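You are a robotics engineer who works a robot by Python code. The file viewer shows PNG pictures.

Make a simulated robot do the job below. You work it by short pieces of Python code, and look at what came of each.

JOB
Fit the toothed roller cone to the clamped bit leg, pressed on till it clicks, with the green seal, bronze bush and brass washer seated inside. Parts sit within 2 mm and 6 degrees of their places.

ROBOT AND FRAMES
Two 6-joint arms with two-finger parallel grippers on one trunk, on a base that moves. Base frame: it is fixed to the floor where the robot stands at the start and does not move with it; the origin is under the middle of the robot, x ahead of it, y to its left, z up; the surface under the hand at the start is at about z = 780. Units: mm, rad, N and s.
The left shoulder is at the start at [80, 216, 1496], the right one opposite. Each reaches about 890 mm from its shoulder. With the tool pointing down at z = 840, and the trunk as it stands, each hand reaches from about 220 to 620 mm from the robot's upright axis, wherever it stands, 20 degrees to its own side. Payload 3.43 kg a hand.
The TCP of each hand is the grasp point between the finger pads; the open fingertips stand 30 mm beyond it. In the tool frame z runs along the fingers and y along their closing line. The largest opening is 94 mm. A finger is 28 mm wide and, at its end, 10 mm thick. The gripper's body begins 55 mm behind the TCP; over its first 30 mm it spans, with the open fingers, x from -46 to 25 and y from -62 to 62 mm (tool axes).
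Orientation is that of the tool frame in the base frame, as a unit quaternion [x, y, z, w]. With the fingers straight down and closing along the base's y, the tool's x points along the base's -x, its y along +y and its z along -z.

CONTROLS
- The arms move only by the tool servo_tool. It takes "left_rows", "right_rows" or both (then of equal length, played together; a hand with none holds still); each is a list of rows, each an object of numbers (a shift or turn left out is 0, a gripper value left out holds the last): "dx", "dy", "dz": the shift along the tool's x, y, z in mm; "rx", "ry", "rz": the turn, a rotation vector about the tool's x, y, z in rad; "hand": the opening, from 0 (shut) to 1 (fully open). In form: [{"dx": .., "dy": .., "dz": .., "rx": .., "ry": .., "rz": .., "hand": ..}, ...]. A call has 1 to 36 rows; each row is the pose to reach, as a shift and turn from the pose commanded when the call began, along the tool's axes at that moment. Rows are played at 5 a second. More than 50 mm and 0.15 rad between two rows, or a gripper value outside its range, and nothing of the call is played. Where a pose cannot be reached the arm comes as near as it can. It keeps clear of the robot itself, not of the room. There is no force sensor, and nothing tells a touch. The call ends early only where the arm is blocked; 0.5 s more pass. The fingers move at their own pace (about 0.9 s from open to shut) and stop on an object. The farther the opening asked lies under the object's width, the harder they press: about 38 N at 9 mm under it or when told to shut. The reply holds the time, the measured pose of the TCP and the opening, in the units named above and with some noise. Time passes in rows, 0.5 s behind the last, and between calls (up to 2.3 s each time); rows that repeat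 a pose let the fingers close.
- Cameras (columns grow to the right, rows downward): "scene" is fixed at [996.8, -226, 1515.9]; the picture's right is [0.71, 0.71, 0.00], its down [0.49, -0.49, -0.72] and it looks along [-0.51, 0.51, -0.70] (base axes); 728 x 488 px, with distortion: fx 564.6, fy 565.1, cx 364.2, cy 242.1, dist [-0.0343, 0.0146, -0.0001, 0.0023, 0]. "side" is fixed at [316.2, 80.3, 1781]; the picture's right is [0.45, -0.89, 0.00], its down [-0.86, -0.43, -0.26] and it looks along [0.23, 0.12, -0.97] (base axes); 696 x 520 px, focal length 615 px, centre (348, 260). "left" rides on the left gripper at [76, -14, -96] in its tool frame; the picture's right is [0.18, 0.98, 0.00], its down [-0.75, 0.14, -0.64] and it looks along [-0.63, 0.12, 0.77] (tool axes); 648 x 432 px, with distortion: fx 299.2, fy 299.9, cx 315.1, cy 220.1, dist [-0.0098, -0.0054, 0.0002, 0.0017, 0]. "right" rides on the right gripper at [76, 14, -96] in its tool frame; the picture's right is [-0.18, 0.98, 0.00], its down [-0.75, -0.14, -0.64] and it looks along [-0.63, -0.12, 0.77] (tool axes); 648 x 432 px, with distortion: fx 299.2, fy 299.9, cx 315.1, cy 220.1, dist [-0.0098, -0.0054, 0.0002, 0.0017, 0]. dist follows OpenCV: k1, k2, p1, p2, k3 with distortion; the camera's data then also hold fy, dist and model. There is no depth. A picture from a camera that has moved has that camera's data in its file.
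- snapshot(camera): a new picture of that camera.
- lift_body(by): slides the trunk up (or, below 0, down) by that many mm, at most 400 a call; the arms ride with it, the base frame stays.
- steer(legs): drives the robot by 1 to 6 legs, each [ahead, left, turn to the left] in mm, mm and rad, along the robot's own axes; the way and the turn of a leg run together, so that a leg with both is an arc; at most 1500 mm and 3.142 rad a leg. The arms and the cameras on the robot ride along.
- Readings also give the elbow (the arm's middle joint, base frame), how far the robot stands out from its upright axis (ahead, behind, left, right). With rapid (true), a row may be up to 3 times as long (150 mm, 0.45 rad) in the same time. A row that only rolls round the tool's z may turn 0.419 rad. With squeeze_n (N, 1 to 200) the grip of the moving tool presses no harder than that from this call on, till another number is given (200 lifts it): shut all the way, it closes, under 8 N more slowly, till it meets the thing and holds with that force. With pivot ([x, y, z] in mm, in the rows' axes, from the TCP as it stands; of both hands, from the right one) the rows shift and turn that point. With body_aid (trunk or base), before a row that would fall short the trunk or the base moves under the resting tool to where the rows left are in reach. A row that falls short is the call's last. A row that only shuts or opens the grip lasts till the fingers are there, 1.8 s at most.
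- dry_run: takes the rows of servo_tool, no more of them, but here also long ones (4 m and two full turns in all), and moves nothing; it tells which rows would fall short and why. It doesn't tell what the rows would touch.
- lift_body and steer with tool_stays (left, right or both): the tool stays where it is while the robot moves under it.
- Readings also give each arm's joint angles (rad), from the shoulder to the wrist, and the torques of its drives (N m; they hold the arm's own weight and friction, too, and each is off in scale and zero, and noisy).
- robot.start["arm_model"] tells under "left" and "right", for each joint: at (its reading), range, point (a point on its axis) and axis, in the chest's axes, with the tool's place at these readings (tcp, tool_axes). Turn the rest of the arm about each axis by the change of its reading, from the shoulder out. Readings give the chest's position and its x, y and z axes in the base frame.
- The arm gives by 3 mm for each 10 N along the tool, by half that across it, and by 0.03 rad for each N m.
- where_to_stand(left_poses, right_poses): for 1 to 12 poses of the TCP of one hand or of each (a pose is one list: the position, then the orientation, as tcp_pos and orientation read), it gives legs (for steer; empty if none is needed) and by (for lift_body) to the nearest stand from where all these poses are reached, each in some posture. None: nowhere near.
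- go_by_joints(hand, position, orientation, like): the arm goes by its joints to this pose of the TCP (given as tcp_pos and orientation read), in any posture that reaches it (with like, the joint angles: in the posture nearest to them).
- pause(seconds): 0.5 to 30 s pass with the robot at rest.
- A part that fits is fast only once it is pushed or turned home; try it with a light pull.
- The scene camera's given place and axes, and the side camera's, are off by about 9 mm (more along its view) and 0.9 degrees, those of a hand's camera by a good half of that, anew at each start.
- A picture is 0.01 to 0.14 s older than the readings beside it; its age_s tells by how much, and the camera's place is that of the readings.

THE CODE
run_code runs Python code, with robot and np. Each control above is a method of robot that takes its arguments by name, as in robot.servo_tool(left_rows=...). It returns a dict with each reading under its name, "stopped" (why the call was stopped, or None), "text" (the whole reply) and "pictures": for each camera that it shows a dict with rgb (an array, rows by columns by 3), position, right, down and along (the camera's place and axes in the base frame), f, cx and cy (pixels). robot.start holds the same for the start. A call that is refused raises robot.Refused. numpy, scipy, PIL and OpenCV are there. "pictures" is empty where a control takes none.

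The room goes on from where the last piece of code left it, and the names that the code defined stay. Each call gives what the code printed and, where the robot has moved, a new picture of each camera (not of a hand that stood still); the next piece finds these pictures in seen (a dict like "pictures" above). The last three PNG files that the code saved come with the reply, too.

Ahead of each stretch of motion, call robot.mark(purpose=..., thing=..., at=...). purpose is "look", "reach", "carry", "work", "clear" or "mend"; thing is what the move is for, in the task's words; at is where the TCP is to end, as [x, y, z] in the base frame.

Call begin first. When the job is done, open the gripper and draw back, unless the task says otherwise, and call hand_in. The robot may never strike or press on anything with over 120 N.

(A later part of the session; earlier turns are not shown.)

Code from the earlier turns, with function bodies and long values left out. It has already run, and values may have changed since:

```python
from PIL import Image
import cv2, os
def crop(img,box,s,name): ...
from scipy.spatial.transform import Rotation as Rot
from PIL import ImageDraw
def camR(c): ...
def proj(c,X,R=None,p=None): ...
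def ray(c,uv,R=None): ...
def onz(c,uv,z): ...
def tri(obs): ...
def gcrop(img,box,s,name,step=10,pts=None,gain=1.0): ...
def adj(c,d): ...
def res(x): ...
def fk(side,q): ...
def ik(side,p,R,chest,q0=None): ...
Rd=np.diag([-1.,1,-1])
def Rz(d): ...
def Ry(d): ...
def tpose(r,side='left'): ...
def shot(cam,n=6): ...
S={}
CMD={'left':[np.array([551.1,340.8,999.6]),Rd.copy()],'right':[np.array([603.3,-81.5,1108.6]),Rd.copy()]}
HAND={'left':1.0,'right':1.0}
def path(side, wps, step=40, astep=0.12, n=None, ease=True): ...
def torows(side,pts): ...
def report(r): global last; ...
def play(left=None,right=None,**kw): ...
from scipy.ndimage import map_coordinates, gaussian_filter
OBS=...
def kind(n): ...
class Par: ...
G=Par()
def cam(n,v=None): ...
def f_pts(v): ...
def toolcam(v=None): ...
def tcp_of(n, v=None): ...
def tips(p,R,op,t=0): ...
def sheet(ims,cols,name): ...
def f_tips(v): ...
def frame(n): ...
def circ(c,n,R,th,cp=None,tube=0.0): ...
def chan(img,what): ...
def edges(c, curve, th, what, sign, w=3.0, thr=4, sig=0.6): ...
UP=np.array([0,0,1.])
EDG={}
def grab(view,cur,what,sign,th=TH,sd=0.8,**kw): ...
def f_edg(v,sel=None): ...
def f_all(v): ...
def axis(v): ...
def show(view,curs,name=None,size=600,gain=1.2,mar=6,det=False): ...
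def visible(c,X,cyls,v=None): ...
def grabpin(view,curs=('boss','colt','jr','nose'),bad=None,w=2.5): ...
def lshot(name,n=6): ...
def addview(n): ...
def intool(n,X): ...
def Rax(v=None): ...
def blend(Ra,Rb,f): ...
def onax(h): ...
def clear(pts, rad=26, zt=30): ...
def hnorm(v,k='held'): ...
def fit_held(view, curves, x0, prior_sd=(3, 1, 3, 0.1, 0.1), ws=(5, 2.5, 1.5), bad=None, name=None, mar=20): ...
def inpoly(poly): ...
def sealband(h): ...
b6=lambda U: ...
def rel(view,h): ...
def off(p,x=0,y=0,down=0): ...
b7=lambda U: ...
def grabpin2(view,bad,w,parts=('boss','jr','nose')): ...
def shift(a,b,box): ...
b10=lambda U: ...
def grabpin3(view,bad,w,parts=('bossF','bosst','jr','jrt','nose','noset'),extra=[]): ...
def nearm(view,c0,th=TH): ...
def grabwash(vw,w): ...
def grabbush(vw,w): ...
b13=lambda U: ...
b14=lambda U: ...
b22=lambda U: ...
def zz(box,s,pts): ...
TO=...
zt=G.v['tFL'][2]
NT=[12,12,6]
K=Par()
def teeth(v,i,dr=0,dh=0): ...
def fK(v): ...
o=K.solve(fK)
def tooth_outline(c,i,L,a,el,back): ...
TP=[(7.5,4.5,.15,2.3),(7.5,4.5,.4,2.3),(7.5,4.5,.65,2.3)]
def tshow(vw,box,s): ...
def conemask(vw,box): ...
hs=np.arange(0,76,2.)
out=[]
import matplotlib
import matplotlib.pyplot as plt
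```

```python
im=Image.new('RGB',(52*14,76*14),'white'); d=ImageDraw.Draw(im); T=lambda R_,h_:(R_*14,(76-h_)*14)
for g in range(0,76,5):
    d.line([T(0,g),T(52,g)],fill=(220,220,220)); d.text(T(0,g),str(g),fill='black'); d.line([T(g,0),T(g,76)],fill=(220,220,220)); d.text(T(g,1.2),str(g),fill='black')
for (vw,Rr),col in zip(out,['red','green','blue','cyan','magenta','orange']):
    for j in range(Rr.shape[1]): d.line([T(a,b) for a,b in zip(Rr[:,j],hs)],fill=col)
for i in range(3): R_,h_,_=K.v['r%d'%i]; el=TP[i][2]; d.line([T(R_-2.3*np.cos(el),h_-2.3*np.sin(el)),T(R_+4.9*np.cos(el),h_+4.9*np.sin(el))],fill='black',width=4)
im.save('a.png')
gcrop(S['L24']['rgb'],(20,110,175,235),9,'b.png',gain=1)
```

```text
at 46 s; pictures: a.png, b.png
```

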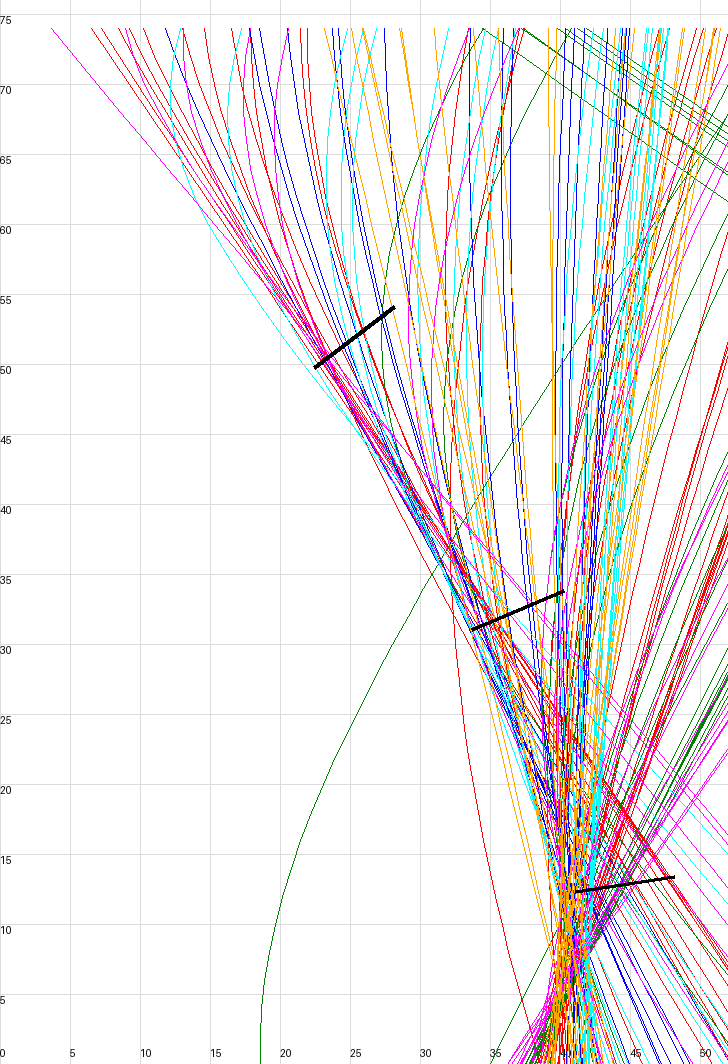

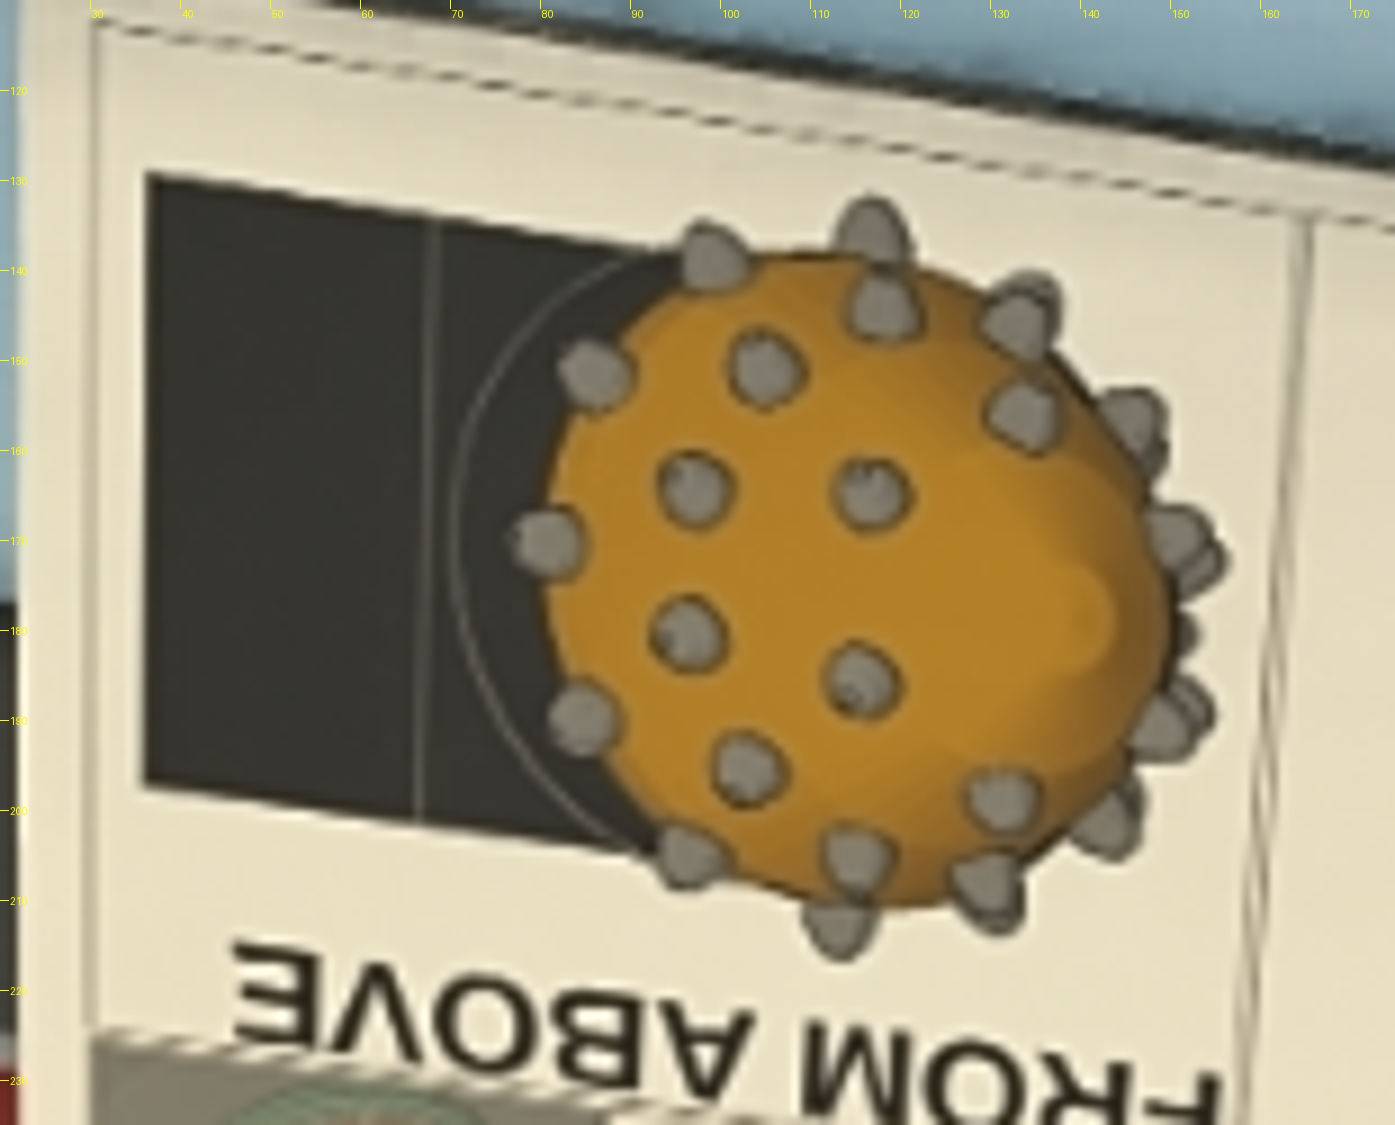

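```python
p0,R0=CMD['left']
robot.mark(purpose='clear',thing='brass washer',at=onax(88).tolist())
pa=off(p0,0,0,-1.2)
L=[(pa,R0,48/94),(off(pa,0,0,-5),R0,48/94),(off(pa,0,0,-17),R0,48/94),(off(pa,0,0,-28),R0,48/94)]
L=[(pa,R0,HAND['left'])]+L
r=play(L); c=lshot('L25')
p0,R0=CMD['left']; Rk=Rz(15.74)@Rd; Cc=K.v['c']
L=path('left',[([552,235,972],blend(R0,Rk,.2),56/94),([520,55,925],blend(R0,Rk,.9),1.0),([Cc[0]+.5,Cc[1]-1.0,905],Rk,1.0),([Cc[0]+.5,Cc[1]-1.7,880],Rk,1.0)],step=38)
print(len(L),clear(L)); print([ (np.round(p-[Cc[0],Cc[1],0]).tolist()) for p,_,_ in L[-6:]])
robot.mark(purpose='reach',thing='toothed roller cone',at=[Cc[0],Cc[1],841])
r=play(L); c=lshot('L26'); S['scene26']=shot('scene'); S['side26']=shot('side')
sheet([gcrop(S['L25']['rgb'],(240,45,385,195),5,None,gain=1),gcrop(S['scene26']['rgb'],(400,190,470,255),10,None,gain=1.4)],2,'a.png')
tshow('L26',(200,40,420,250),6).save('b.png')
```

```text
t 47.7 stopped None tcp [564.9 310.8 970.4] err(tool) [-0.36  0.87  1.35] rot err [-0.003  0.002 -0.002] open 48.1 chest [0.3, 0.5, 1394.6]
   q [0.286, 0.171, 0.0, 1.847, 0.225, -1.545, -0.414] tau [0.81, 12.57, 0.0, 6.35, 0.2, 0.43, -0.07]
L25 tcp by cam [565.91 310.27 970.12] minus cmd (base) [ 2.13  0.15 -1.26] (tool) [-1.17  0.53  2.13] rot [-0.003 -0.002 -0.004]
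12 [(19, 58), (4, 57), (31, 56), (61, 54), (94, 49), (129, 40), (164, 30), (197, 19), (226, 8), (256, -3), (266, -17), (268, -33)]
[[14.0, 95.0, 948.0], [9.0, 64.0, 936.0], [5.0, 36.0, 925.0], [1.0, 7.0, 914.0], [0.0, -1.0, 899.0], [0.0, -2.0, 880.0]]
t 50.6 stopped None tcp [518.   22.2 880.3] err(tool) [-2.74  2.55 -0.3 ] rot err [ 0.  0. -0.] open 93.3 chest [0.3, 0.7, 1394.6]
   q [-0.419, 0.351, 0.0, 1.393, -0.002, -1.742, 0.693] tau [0.87, 14.97, 0.4, 5.94, -0.03, -0.18, -0.13]
L26 tcp by cam [516.36  20.61 881.47] minus cmd (base) [0.31 1.6  1.47] (tool) [-0.73  1.46 -1.47] rot [-0.001 -0.005 -0.003]
at 51 s; pictures: scene, left, side, a.png, b.png
```

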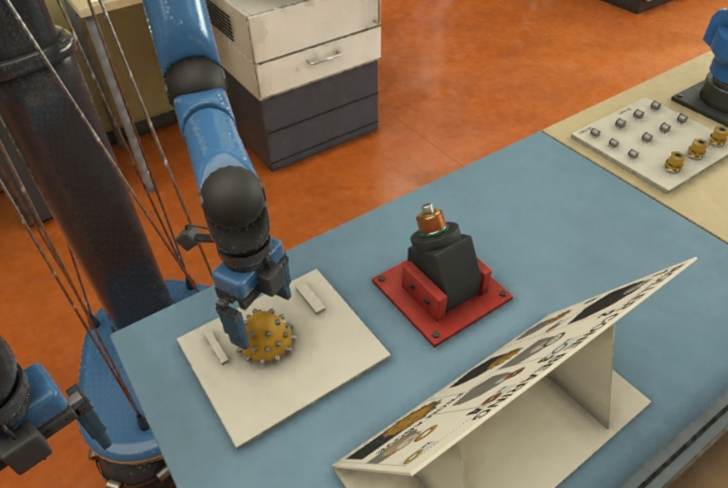

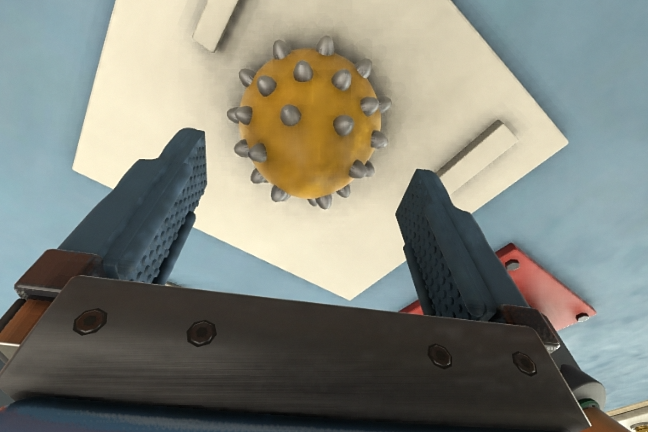

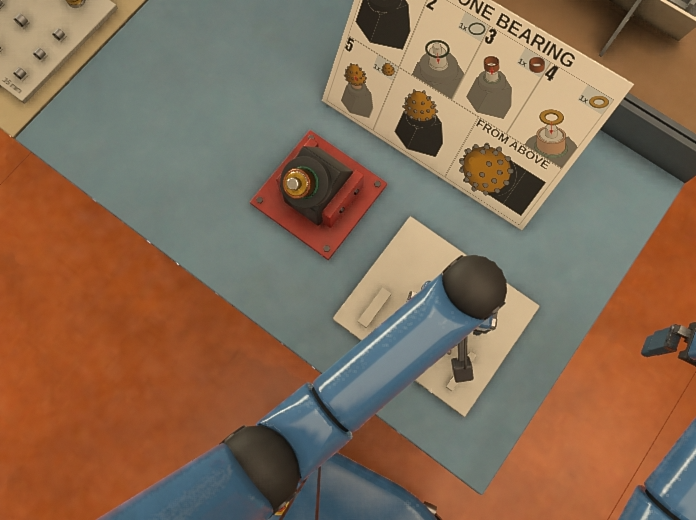

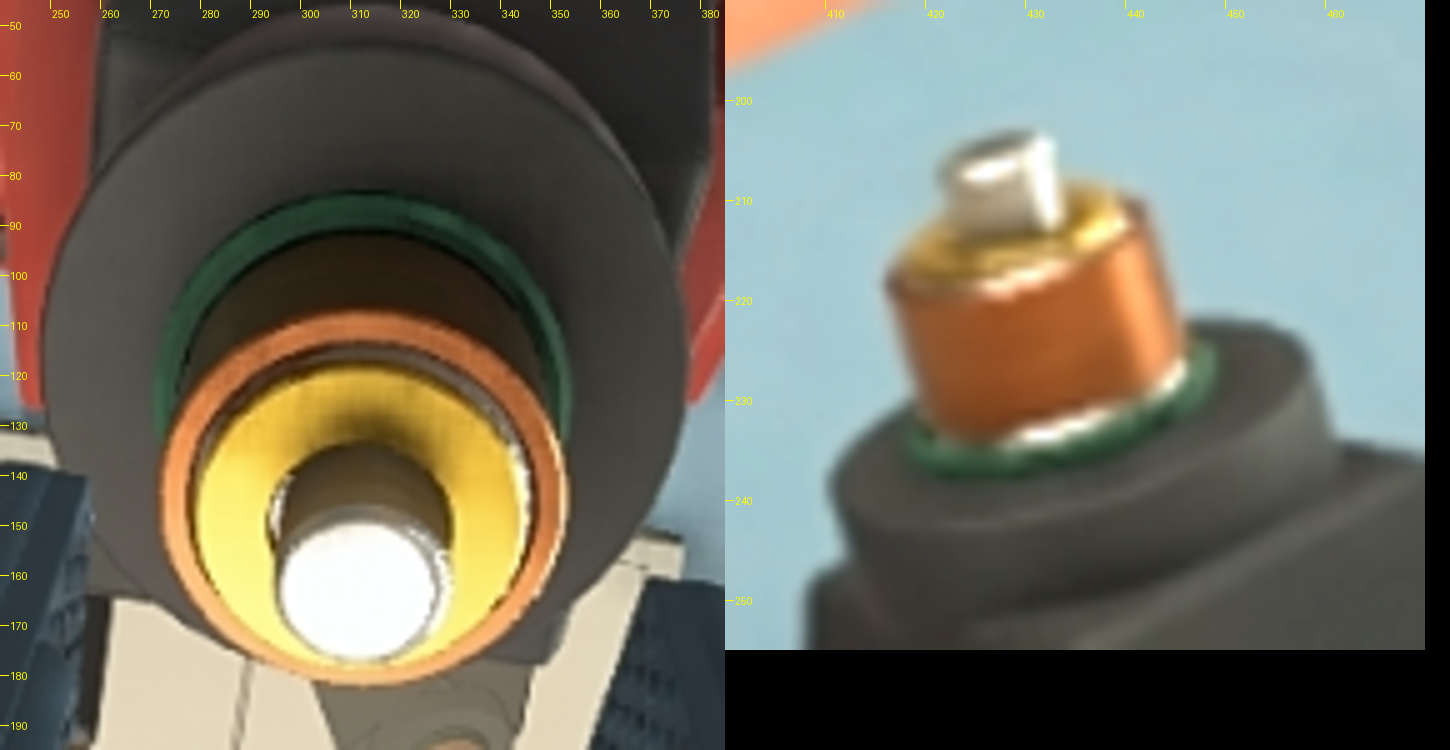

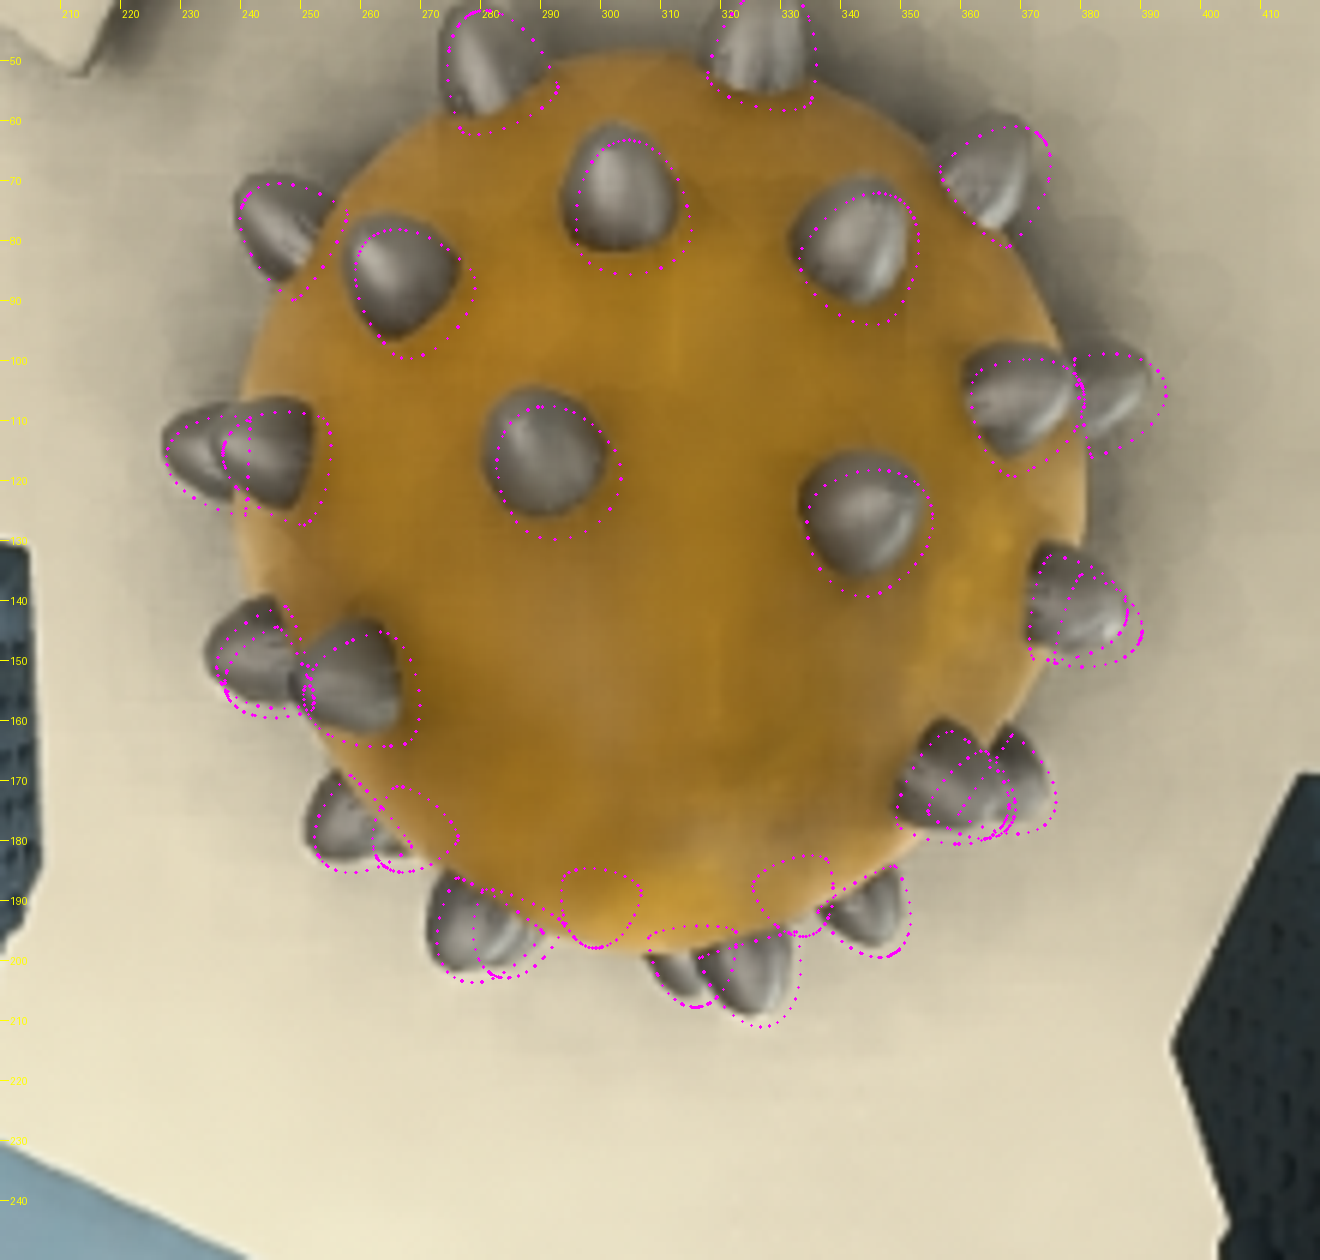

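```python
G.add('cone',np.r_[K.v['c'],np.radians(-14.26)])
for i in range(3):
    R_,h_,ph=K.v['r%d'%i]; el=TP[i][2]; G.add('t%d'%i,[R_-2.0*np.cos(el),h_-2.0*np.sin(el),el],[2,2,.1])
G.add('tsh',[7.,4.3,2.0],[1,.5,.4])
UU,WW=[a.ravel() for a in np.meshgrid(np.linspace(0,np.pi/2,16),np.linspace(0,2*np.pi,48,endpoint=False))]
PH=[0,np.pi/12,0]
def tooth_pts(v,i,k,u,w):
    # in the cone's own frame (origin at the centre of its base)
    i=np.broadcast_to(i,u.shape); T=np.array([v['t0'],v['t1'],v['t2']])[i]; an=np.array(PH)[i]+k*2*np.pi/np.array(NT)[i]; el=T[:,2]; L,a,pw=v['tsh']
    n=np.c_[np.cos(an)*np.cos(el),np.sin(an)*np.cos(el),np.sin(el)]; e1=np.c_[np.sin(an),-np.cos(an),0*an]; e2=np.cross(n,e1)
    cen=np.c_[T[:,0]*np.cos(an),T[:,0]*np.sin(an),T[:,1]]; s=np.sin(u); rr=a*np.sqrt(np.maximum(1-s**pw,0))
    return cen+L*s[:,None]*n+rr[:,None]*(np.cos(w)[:,None]*e1+np.sin(w)[:,None]*e2)
def standing(v): return np.r_[v['cone'][:2],v['tFL'][2]],Rot.from_euler('z',v['cone'][2]).as_matrix()
def cone_edges(c,pose,w=3,v=None,bad=None,facing=0.0):
    v=G.v if v is None else v; p,R=pose; I=c['img']; F=gaussian_filter((I[...,0]-I[...,2])/(I.sum(2)+10)*300,.5); out=[]
    for i in range(3):
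        for k in range(NT[i]):
            X=p+tooth_pts(v,i,k,UU,WW)@R.T; ax=X[UU>1.5].mean(0)-X[UU==0].mean(0); ax/=np.linalg.norm(ax); vd=c['position']-X.mean(0); vd/=np.linalg.norm(vd)
            if ax@vd<facing: continue
            U=proj(c,X); h=cv2.convexHull(U.astype(np.float32),returnPoints=False).ravel(); Uh=U[h]
            t=np.roll(Uh,-1,0)-np.roll(Uh,1,0); nr=np.c_[t[:,1],-t[:,0]]; nr/=np.linalg.norm(nr,axis=1)[:,None]+1e-9; nr*=np.sign(((Uh-Uh.mean(0))*nr).sum(1))[:,None]
            sel=np.unique([np.argmax(nr@[np.cos(a),np.sin(a)]) for a in np.linspace(0,6.283,16,endpoint=False)]); h,Uh,nr=h[sel],Uh[sel],nr[sel]
            s=np.arange(-w,w+.01,.1); Q=Uh[:,None]+s[None,:,None]*nr[:,None]; at=lambda Q:map_coordinates(F,[Q[...,1]-.5,Q[...,0]-.5],order=1,mode='nearest')
            g=at(Q+.7*nr[:,None])-at(Q-.7*nr[:,None]); j=g.argmax(1); q=Q[np.arange(len(h)),j]
            ok=(g.max(1)>22)&(j>0)&(j<len(s)-1)&(at(q+2*nr)>75)&(at(q-2*nr)<50)&(q.min(1)>3)&(q[:,0]<F.shape[1]-3)
            if bad is not None: ok&=~bad(q)
            for m in np.nonzero(ok)[0]: out.append([i,k,UU[h[m]],WW[h[m]],*q[m],*nr[m]])
    return np.array(out)
def cone_res(v,c,pose,E):
    X=pose[0]+tooth_pts(v,E[:,0].astype(int),E[:,1],E[:,2],E[:,3])@pose[1].T; return ((proj(c,X)-E[:,4:6])*E[:,6:8]).sum(1)
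CE={}
def f_cone(v): return np.concatenate([cone_res(v,cam(k,v),standing(v),E)/(.9) for k,E in CE.items()])
gcrop(S['L26']['rgb'],(480,110,620,340),5,'c.png',pts=proj(cam('L26'),[G.v['tNL'],G.v['bNR'],G.v['bNL']]))
sheet([gcrop(S['L26']['rgb'],b,10,None,step=5,pts=proj(cam('L26'),[G.v['tFR'],G.v['tFL'],G.v['tNL'],G.v['bNR']])) for b in((55,150,95,190),(330,280,370,320),(548,122,588,162),(492,245,532,285))],4,'b.png')
```

```text
at 51 s; pictures: c.png, b.png
```

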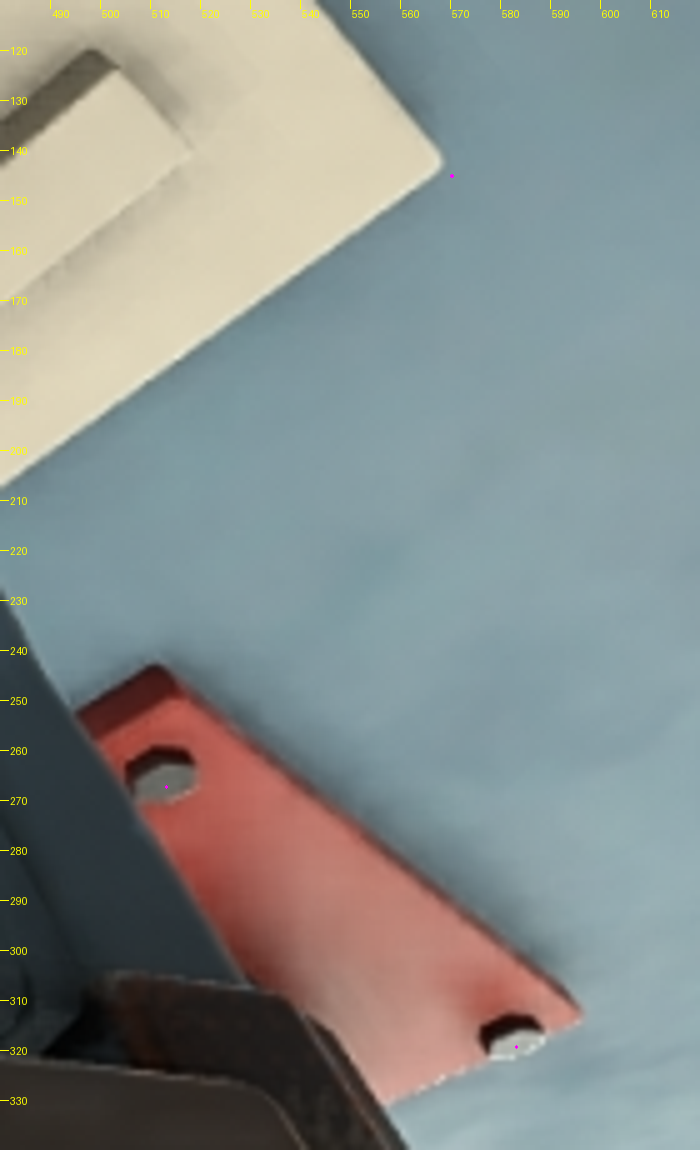

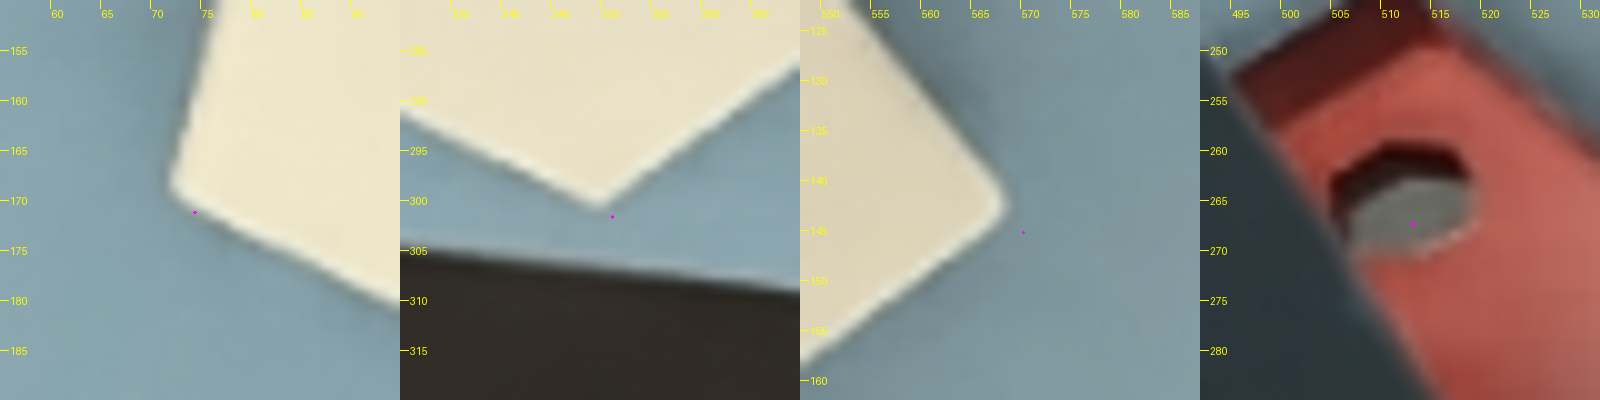

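```python
import time
OBS['L26']=dict(tFR=(71.6,169.4),tFL=(349.8,301.2),tNL=(569.3,142.8),bNR=(513.0,266.7),bNL=(583.0,318.6))
G.solve(f_pts,keys=['e_L26']); print(G.v['e_L26'])
t=time.time()
CK=['cone','t0','t1','t2','tsh']
for w in(2.5,1.5):
    for vw in('L2','L3','L5','L11','L26'): CE[vw]=cone_edges(cam(vw),standing(G.v),w=w)
    for vw in('scene24','side10'): CE[vw]=cone_edges(cam(vw),standing(G.v),w=1.2)
    o=G.solve(lambda v:np.r_[f_cone(v),f_pts(v)],keys=CK+['e_L5','e_L11','e_L26','e_L2','e_L3'],max_nfev=15)
print(time.time()-t,{k:(len(E),cone_res(G.v,cam(k),standing(G.v),E).std().round(2)) for k,E in CE.items()})
for k in CK+['e_L26']: print(k,G.v[k],G.sd[k])
p,R=tcp_of('L26'); pc,Rc_=standing(G.v); print('cone base in tool',(pc-p)@R,'yaw',np.degrees(G.v['cone'][2]),'tool rot',Rot.from_matrix(Rk.T@R).as_rotvec(),'tcp-cmd',p-CMD['left'][0])
for i in range(3): X=tooth_pts(G.v,i,0,UU,WW); print(i,'tip R',np.hypot(X[:,0],X[:,1]).max().round(2),'at h',X[np.hypot(X[:,0],X[:,1]).argmax(),2].round(1),'top',X[:,2].max().round(1))
X=tooth_pts(G.v,1,0,UU,WW); print('half grip',X[:,0].max())
gcrop(S['L26']['rgb'],(210,25,410,220),6,'a.png',pts=CE['L26'][:,4:6])
```

```text
[1.204 1.155 0.96  0.    0.    0.   ]
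6.842329025268555 {'L2': (156, np.float64(0.49)), 'L3': (106, np.float64(0.43)), 'L5': (105, np.float64(0.45)), 'L11': (37, np.float64(0.48)), 'L26': (126, np.float64(0.41)), 'scene24': (166, np.float64(0.39)), 'side10': (176, np.float64(0.39))}
cone [515.672  20.898  -0.248] [0.082 0.08  0.001]
t0 [41.169 12.839  0.218] [0.157 0.229 0.053]
t1 [34.454 31.594  0.484] [0.114 0.164 0.04 ]
t2 [23.211 50.54   0.702] [0.127 0.159 0.046]
tsh [6.688 4.185 2.221] [0.172 0.043 0.225]
e_L26 [0.798 1.383 1.049 0.001 0.001 0.   ] [0.185 0.231 0.167 0.001 0.001 0.001]
cone base in tool [ 2.329 -0.983 91.568] yaw -14.215992110842373 tool rot [-0.002 -0.003 -0.003] tcp-cmd [1.344 3.194 1.482]
0 tip R 47.76 at h 13.8 top 17.2
1 tip R 40.72 at h 33.4 top 36.5
2 tip R 29.05 at h 52.6 top 56.0
half grip 39.42859198917078
at 51 s; pictures: a.png
```

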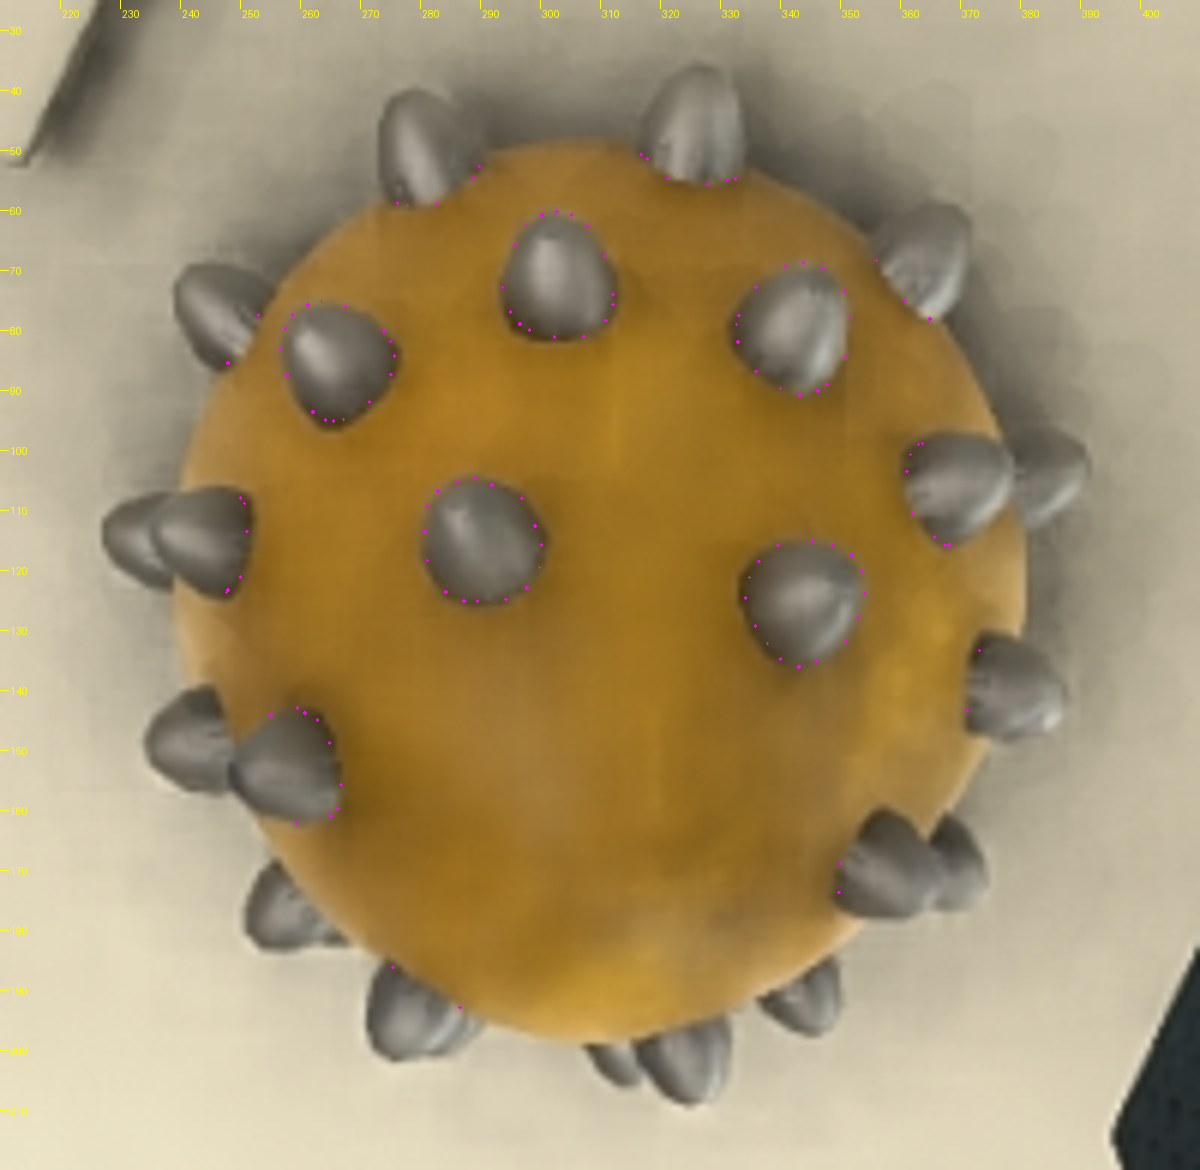

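```python
def fit_cone_tool(view,x0,sd=(5,5,5,.1,.1,.2),ws=(4,2.5,1.5),name=None,bad=None):
    # cone pose in the tool frame; x0 = base centre (3) and a small turn from the nominal grip
    c=toolcam(); c['img']=S[view]['img']; c['rgb']=S[view]['rgb']; Rn=Rk.T@Rot.from_euler('z',np.radians(-14.26)).as_matrix()
    H=Par(); H.add('x',x0,sd); pose=lambda x:(x[:3],Rot.from_rotvec(x[3:]).as_matrix()@Rn)
    for w in ws:
        E=cone_edges(c,pose(H.v['x']),w=w,bad=bad); H.solve(lambda v:cone_res(G.v,c,pose(v['x']),E)/.6)
    x=H.v['x']; e=cone_res(G.v,c,pose(x),E); print(view,'cone in tool',x[:3].round(2),x[3:].round(4),'sd',H.sd['x'].round(3),len(e),e.std().round(2))
    if name:
        p,R=pose(x); pts=[]
        for i in range(3):
            for k in range(NT[i]): pts.append(cv2.convexHull(proj(c,p+tooth_pts(G.v,i,k,UU,WW)@R.T).astype(np.float32)).reshape(-1,2)[::2])
        gcrop(c['rgb'],(180,40,440,290),5,name,pts=np.concatenate(pts),gain=1.2)
    return x
p0,R0=CMD['left']; pg=p0+R0@np.array([1.8,-.6,91.57-49.5])
L=path('left',[(p0+R0@np.array([1.8,-.6,20]),R0,1.0),(pg,R0,88/94)],step=14)
r=play(L); c=lshot('L27')
xc=fit_cone_tool('L27',[0,0,49.5,0,0,0],name='a.png')
```

```text
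t 51.8 stopped None tcp [516.6  20.1 838.4] err(tool) [-2.62  1.5  -0.47] rot err [-0.002 -0.    -0.   ] open 88.4 chest [0.4, 0.5, 1394.6]
   q [-0.422, 0.351, 0.0, 1.26, -0.002, -1.611, 0.698] tau [0.58, 14.61, 0.06, 6.41, -0.2, -0.11, -0.03]
L27 tcp by cam [516.85  18.86 838.71] minus cmd (base) [2.37 0.92 0.78] (tool) [-2.53  0.24 -0.78] rot [-0.004 -0.004 -0.001]
L27 cone in tool [-0.06  0.04 49.89] [0.009 0.003 0.007] sd [0.122 0.145 0.222 0.003 0.003 0.002] 115 0.45
at 52 s; pictures: scene, left, side, a.png
```

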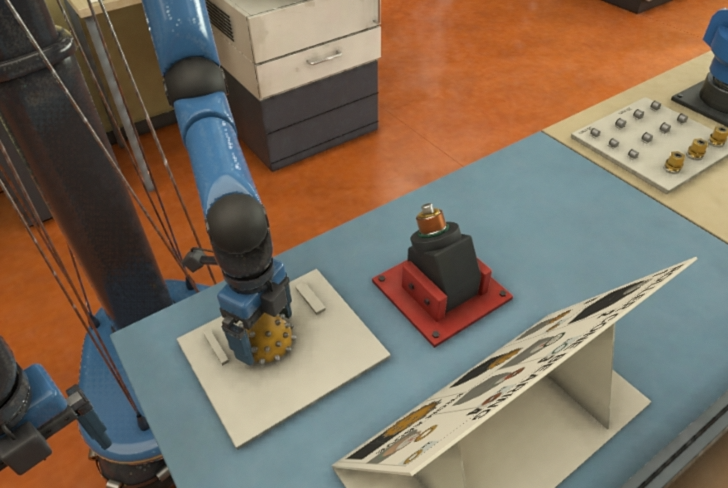

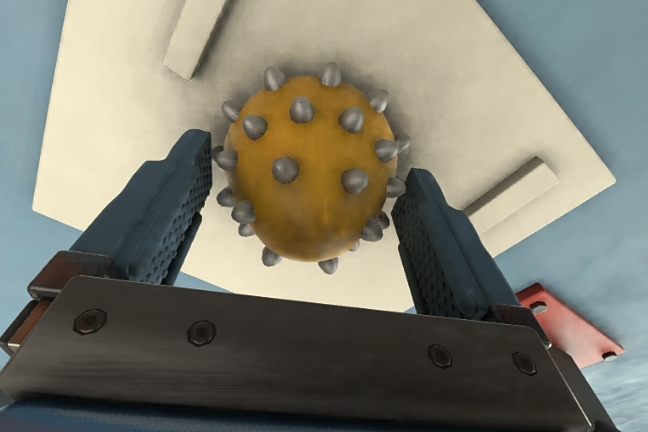

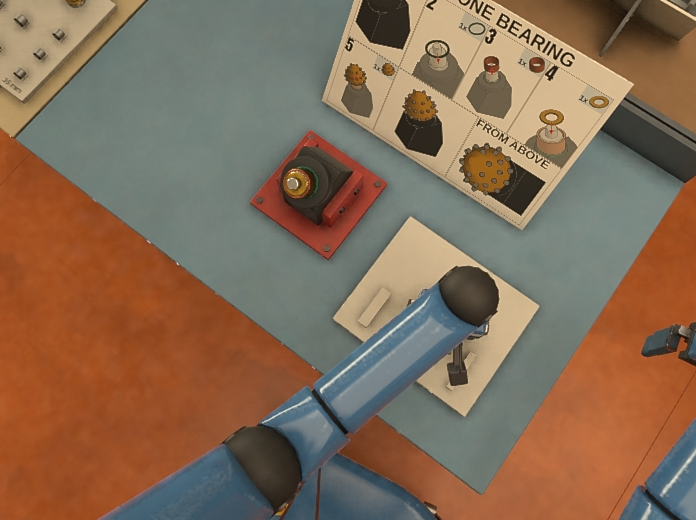

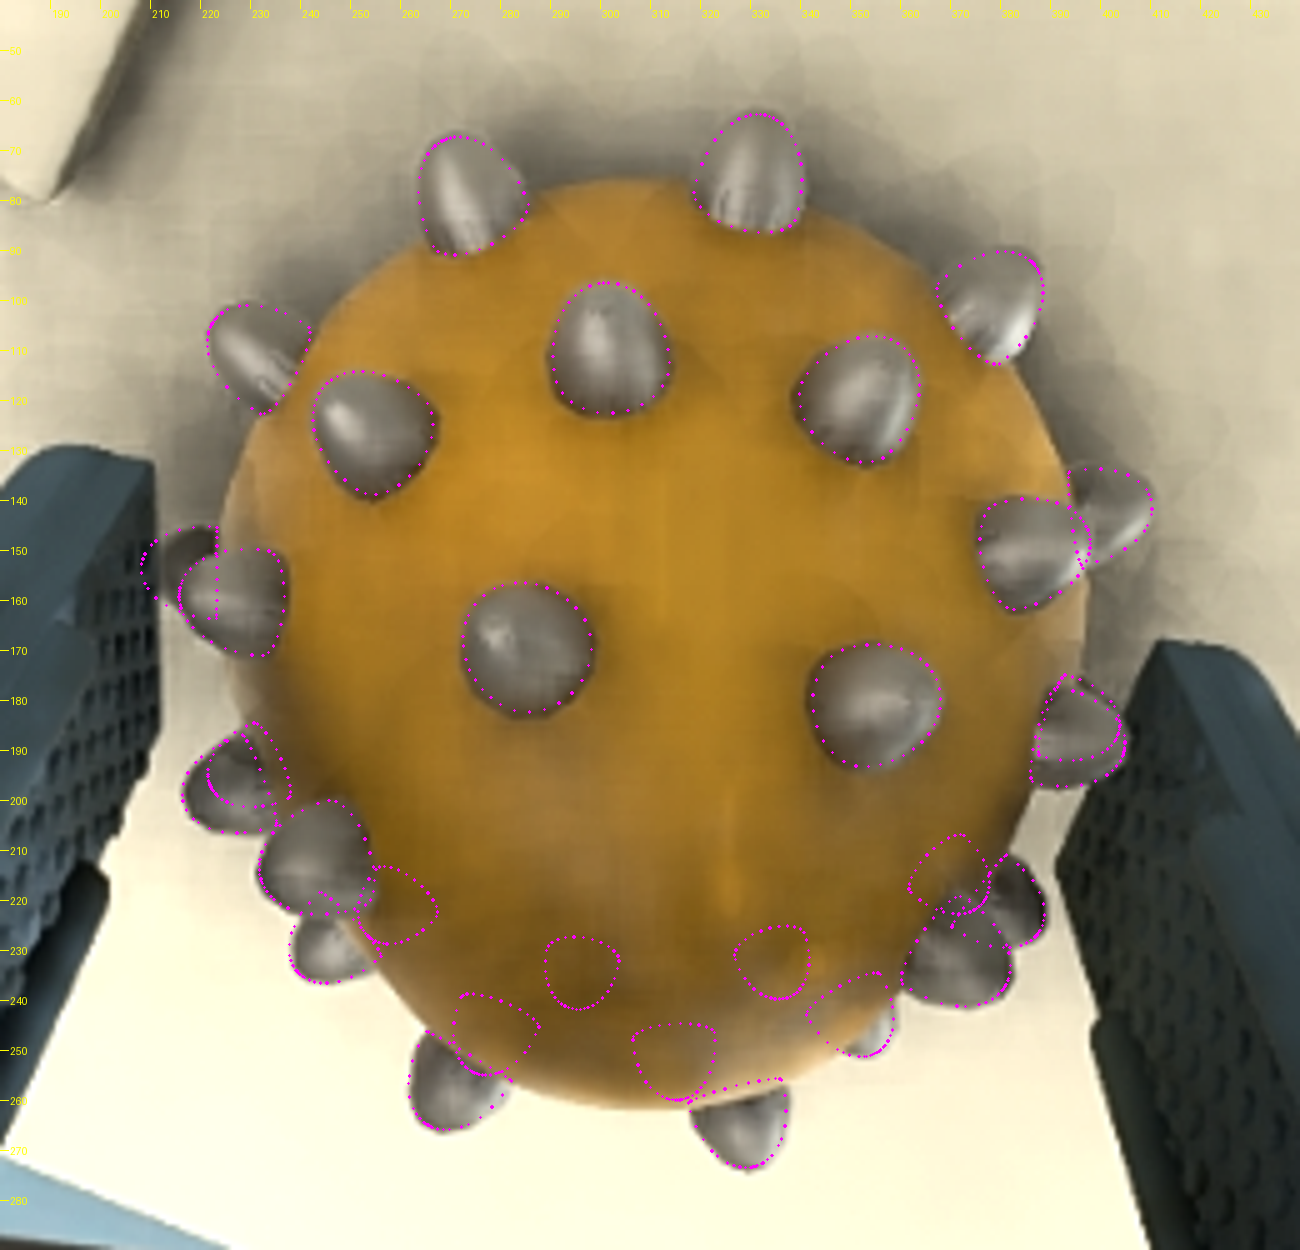

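```python
p0,R0=CMD['left']
r=play([(p0,R0,0.0),(p0,R0,0.0)],squeeze_n=200); c=lshot('L28')
xc1=fit_cone_tool('L28',xc,name='a.png')
```

```text
t 53.0 stopped None tcp [516.3  20.2 838.1] err(tool) [-2.36  1.68 -0.17] rot err [-0.002  0.002 -0.   ] open 79.6 chest [0.5, 0.4, 1394.6]
   q [-0.422, 0.349, 0.0, 1.262, -0.002, -1.611, 0.698] tau [0.51, 16.38, 0.39, 6.22, -0.18, -0.01, 0.01]
L28 tcp by cam [516.52  18.85 838.39] minus cmd (base) [2.04 0.91 0.46] (tool) [-2.21  0.32 -0.46] rot [-0.003 -0.003 -0.001]
L28 cone in tool [-0.27 -0.36 49.94] [0.013 0.009 0.009] sd [0.12  0.139 0.208 0.003 0.003 0.002] 124 0.46
at 53 s; pictures: scene, left, side, a.png
```

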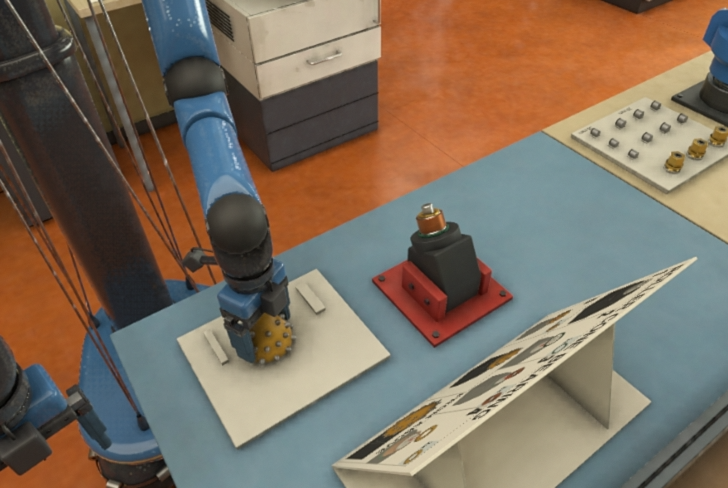

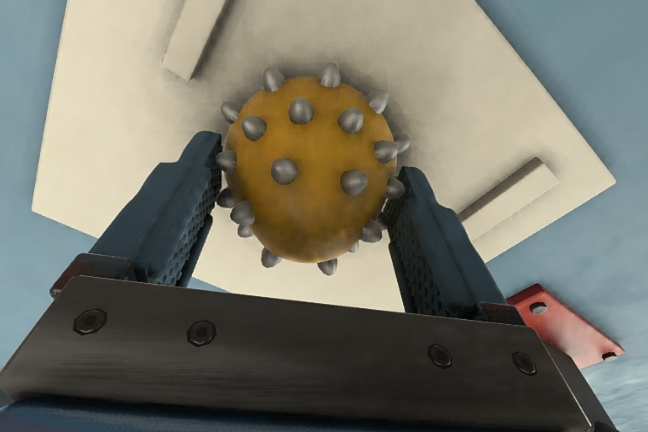

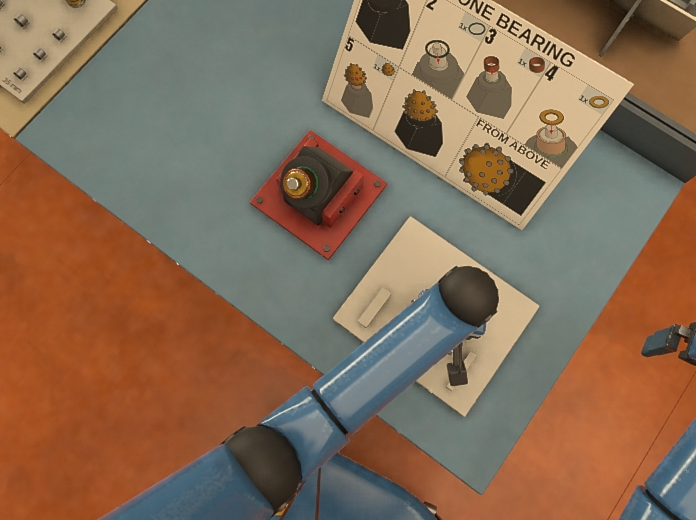

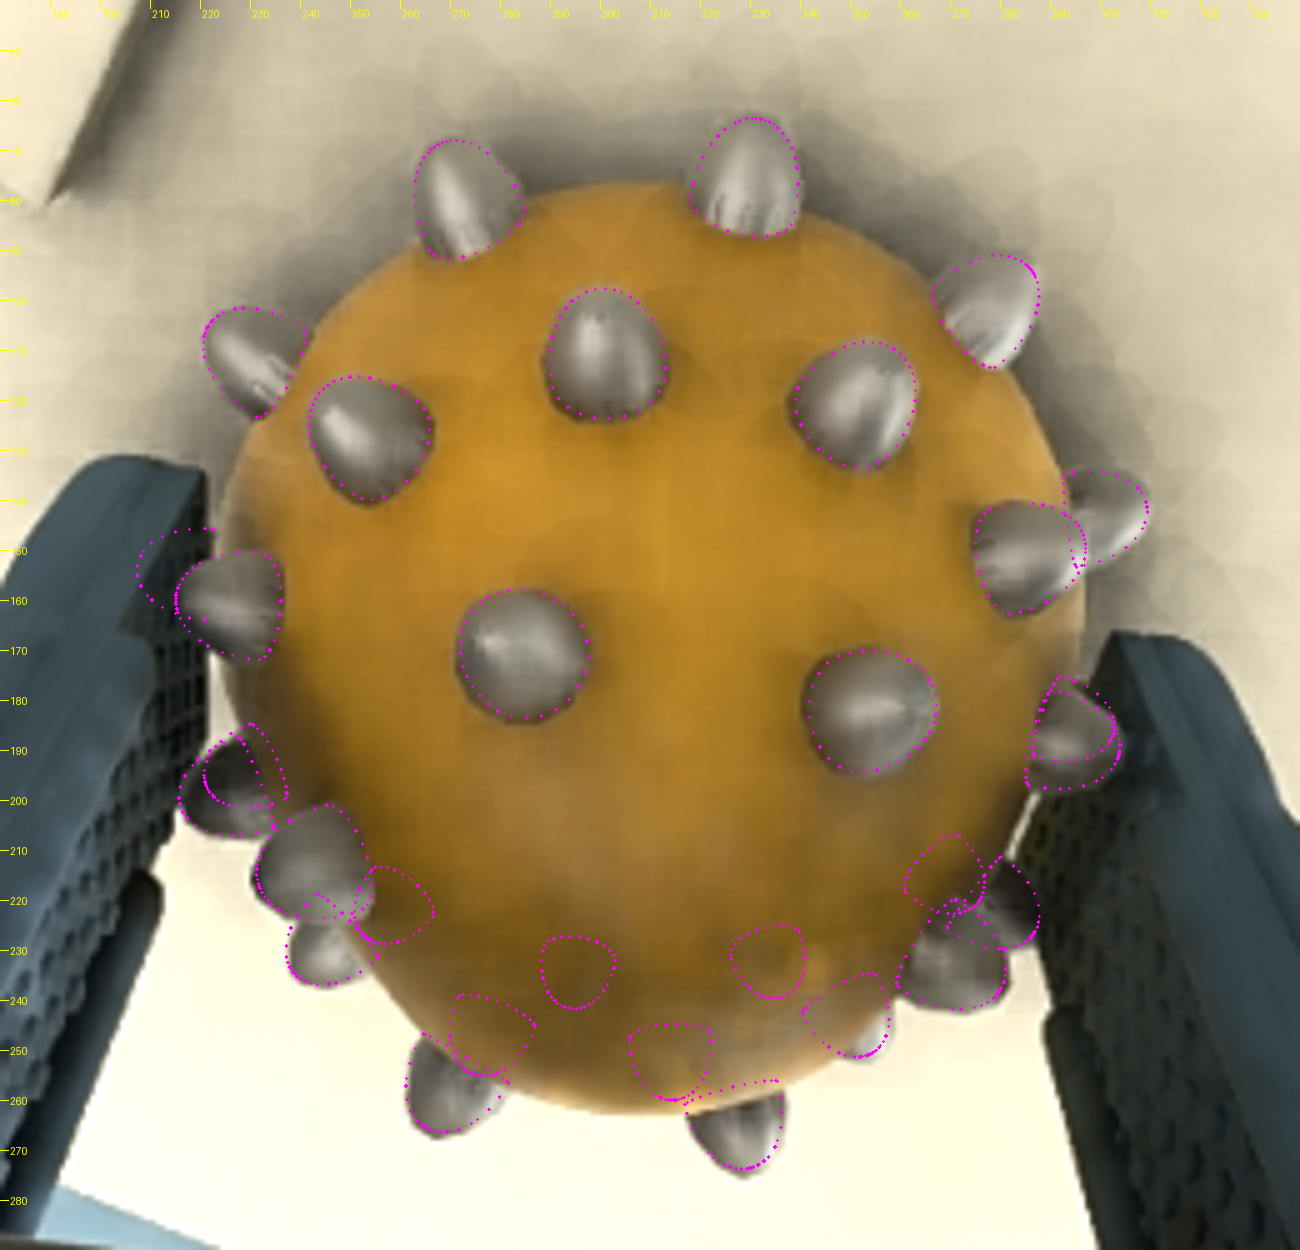

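```python
p0,R0=CMD['left']
robot.mark(purpose='carry',thing='toothed roller cone',at=onax(51).tolist())
r=play([(p0+[0,0,z],R0,None) for z in(3,10,20)]); c=lshot('L29')
xc2=fit_cone_tool('L29',xc1,name='a.png')
```

```text
t 54.0 stopped None tcp [514.1  20.5 858.1] err(tool) [-0.33  2.57 -0.17] rot err [-0.002  0.002 -0.   ] open 79.6 chest [1.5, -0.6, 1394.7]
   q [-0.424, 0.342, 0.0, 1.337, -0.002, -1.679, 0.7] tau [0.02, 20.25, -0.1, 8.73, -0.05, -0.19, -0.02]
L29 tcp by cam [514.92  20.   858.39] minus cmd (base) [0.43 2.06 0.46] (tool) [-0.98  1.86 -0.46] rot [-0.003 -0.002 -0.002]
L29 cone in tool [-0.23 -0.39 50.08] [0.013 0.01  0.009] sd [0.121 0.135 0.194 0.003 0.003 0.002] 125 0.5
at 54 s; pictures: scene, left, side, a.png
```

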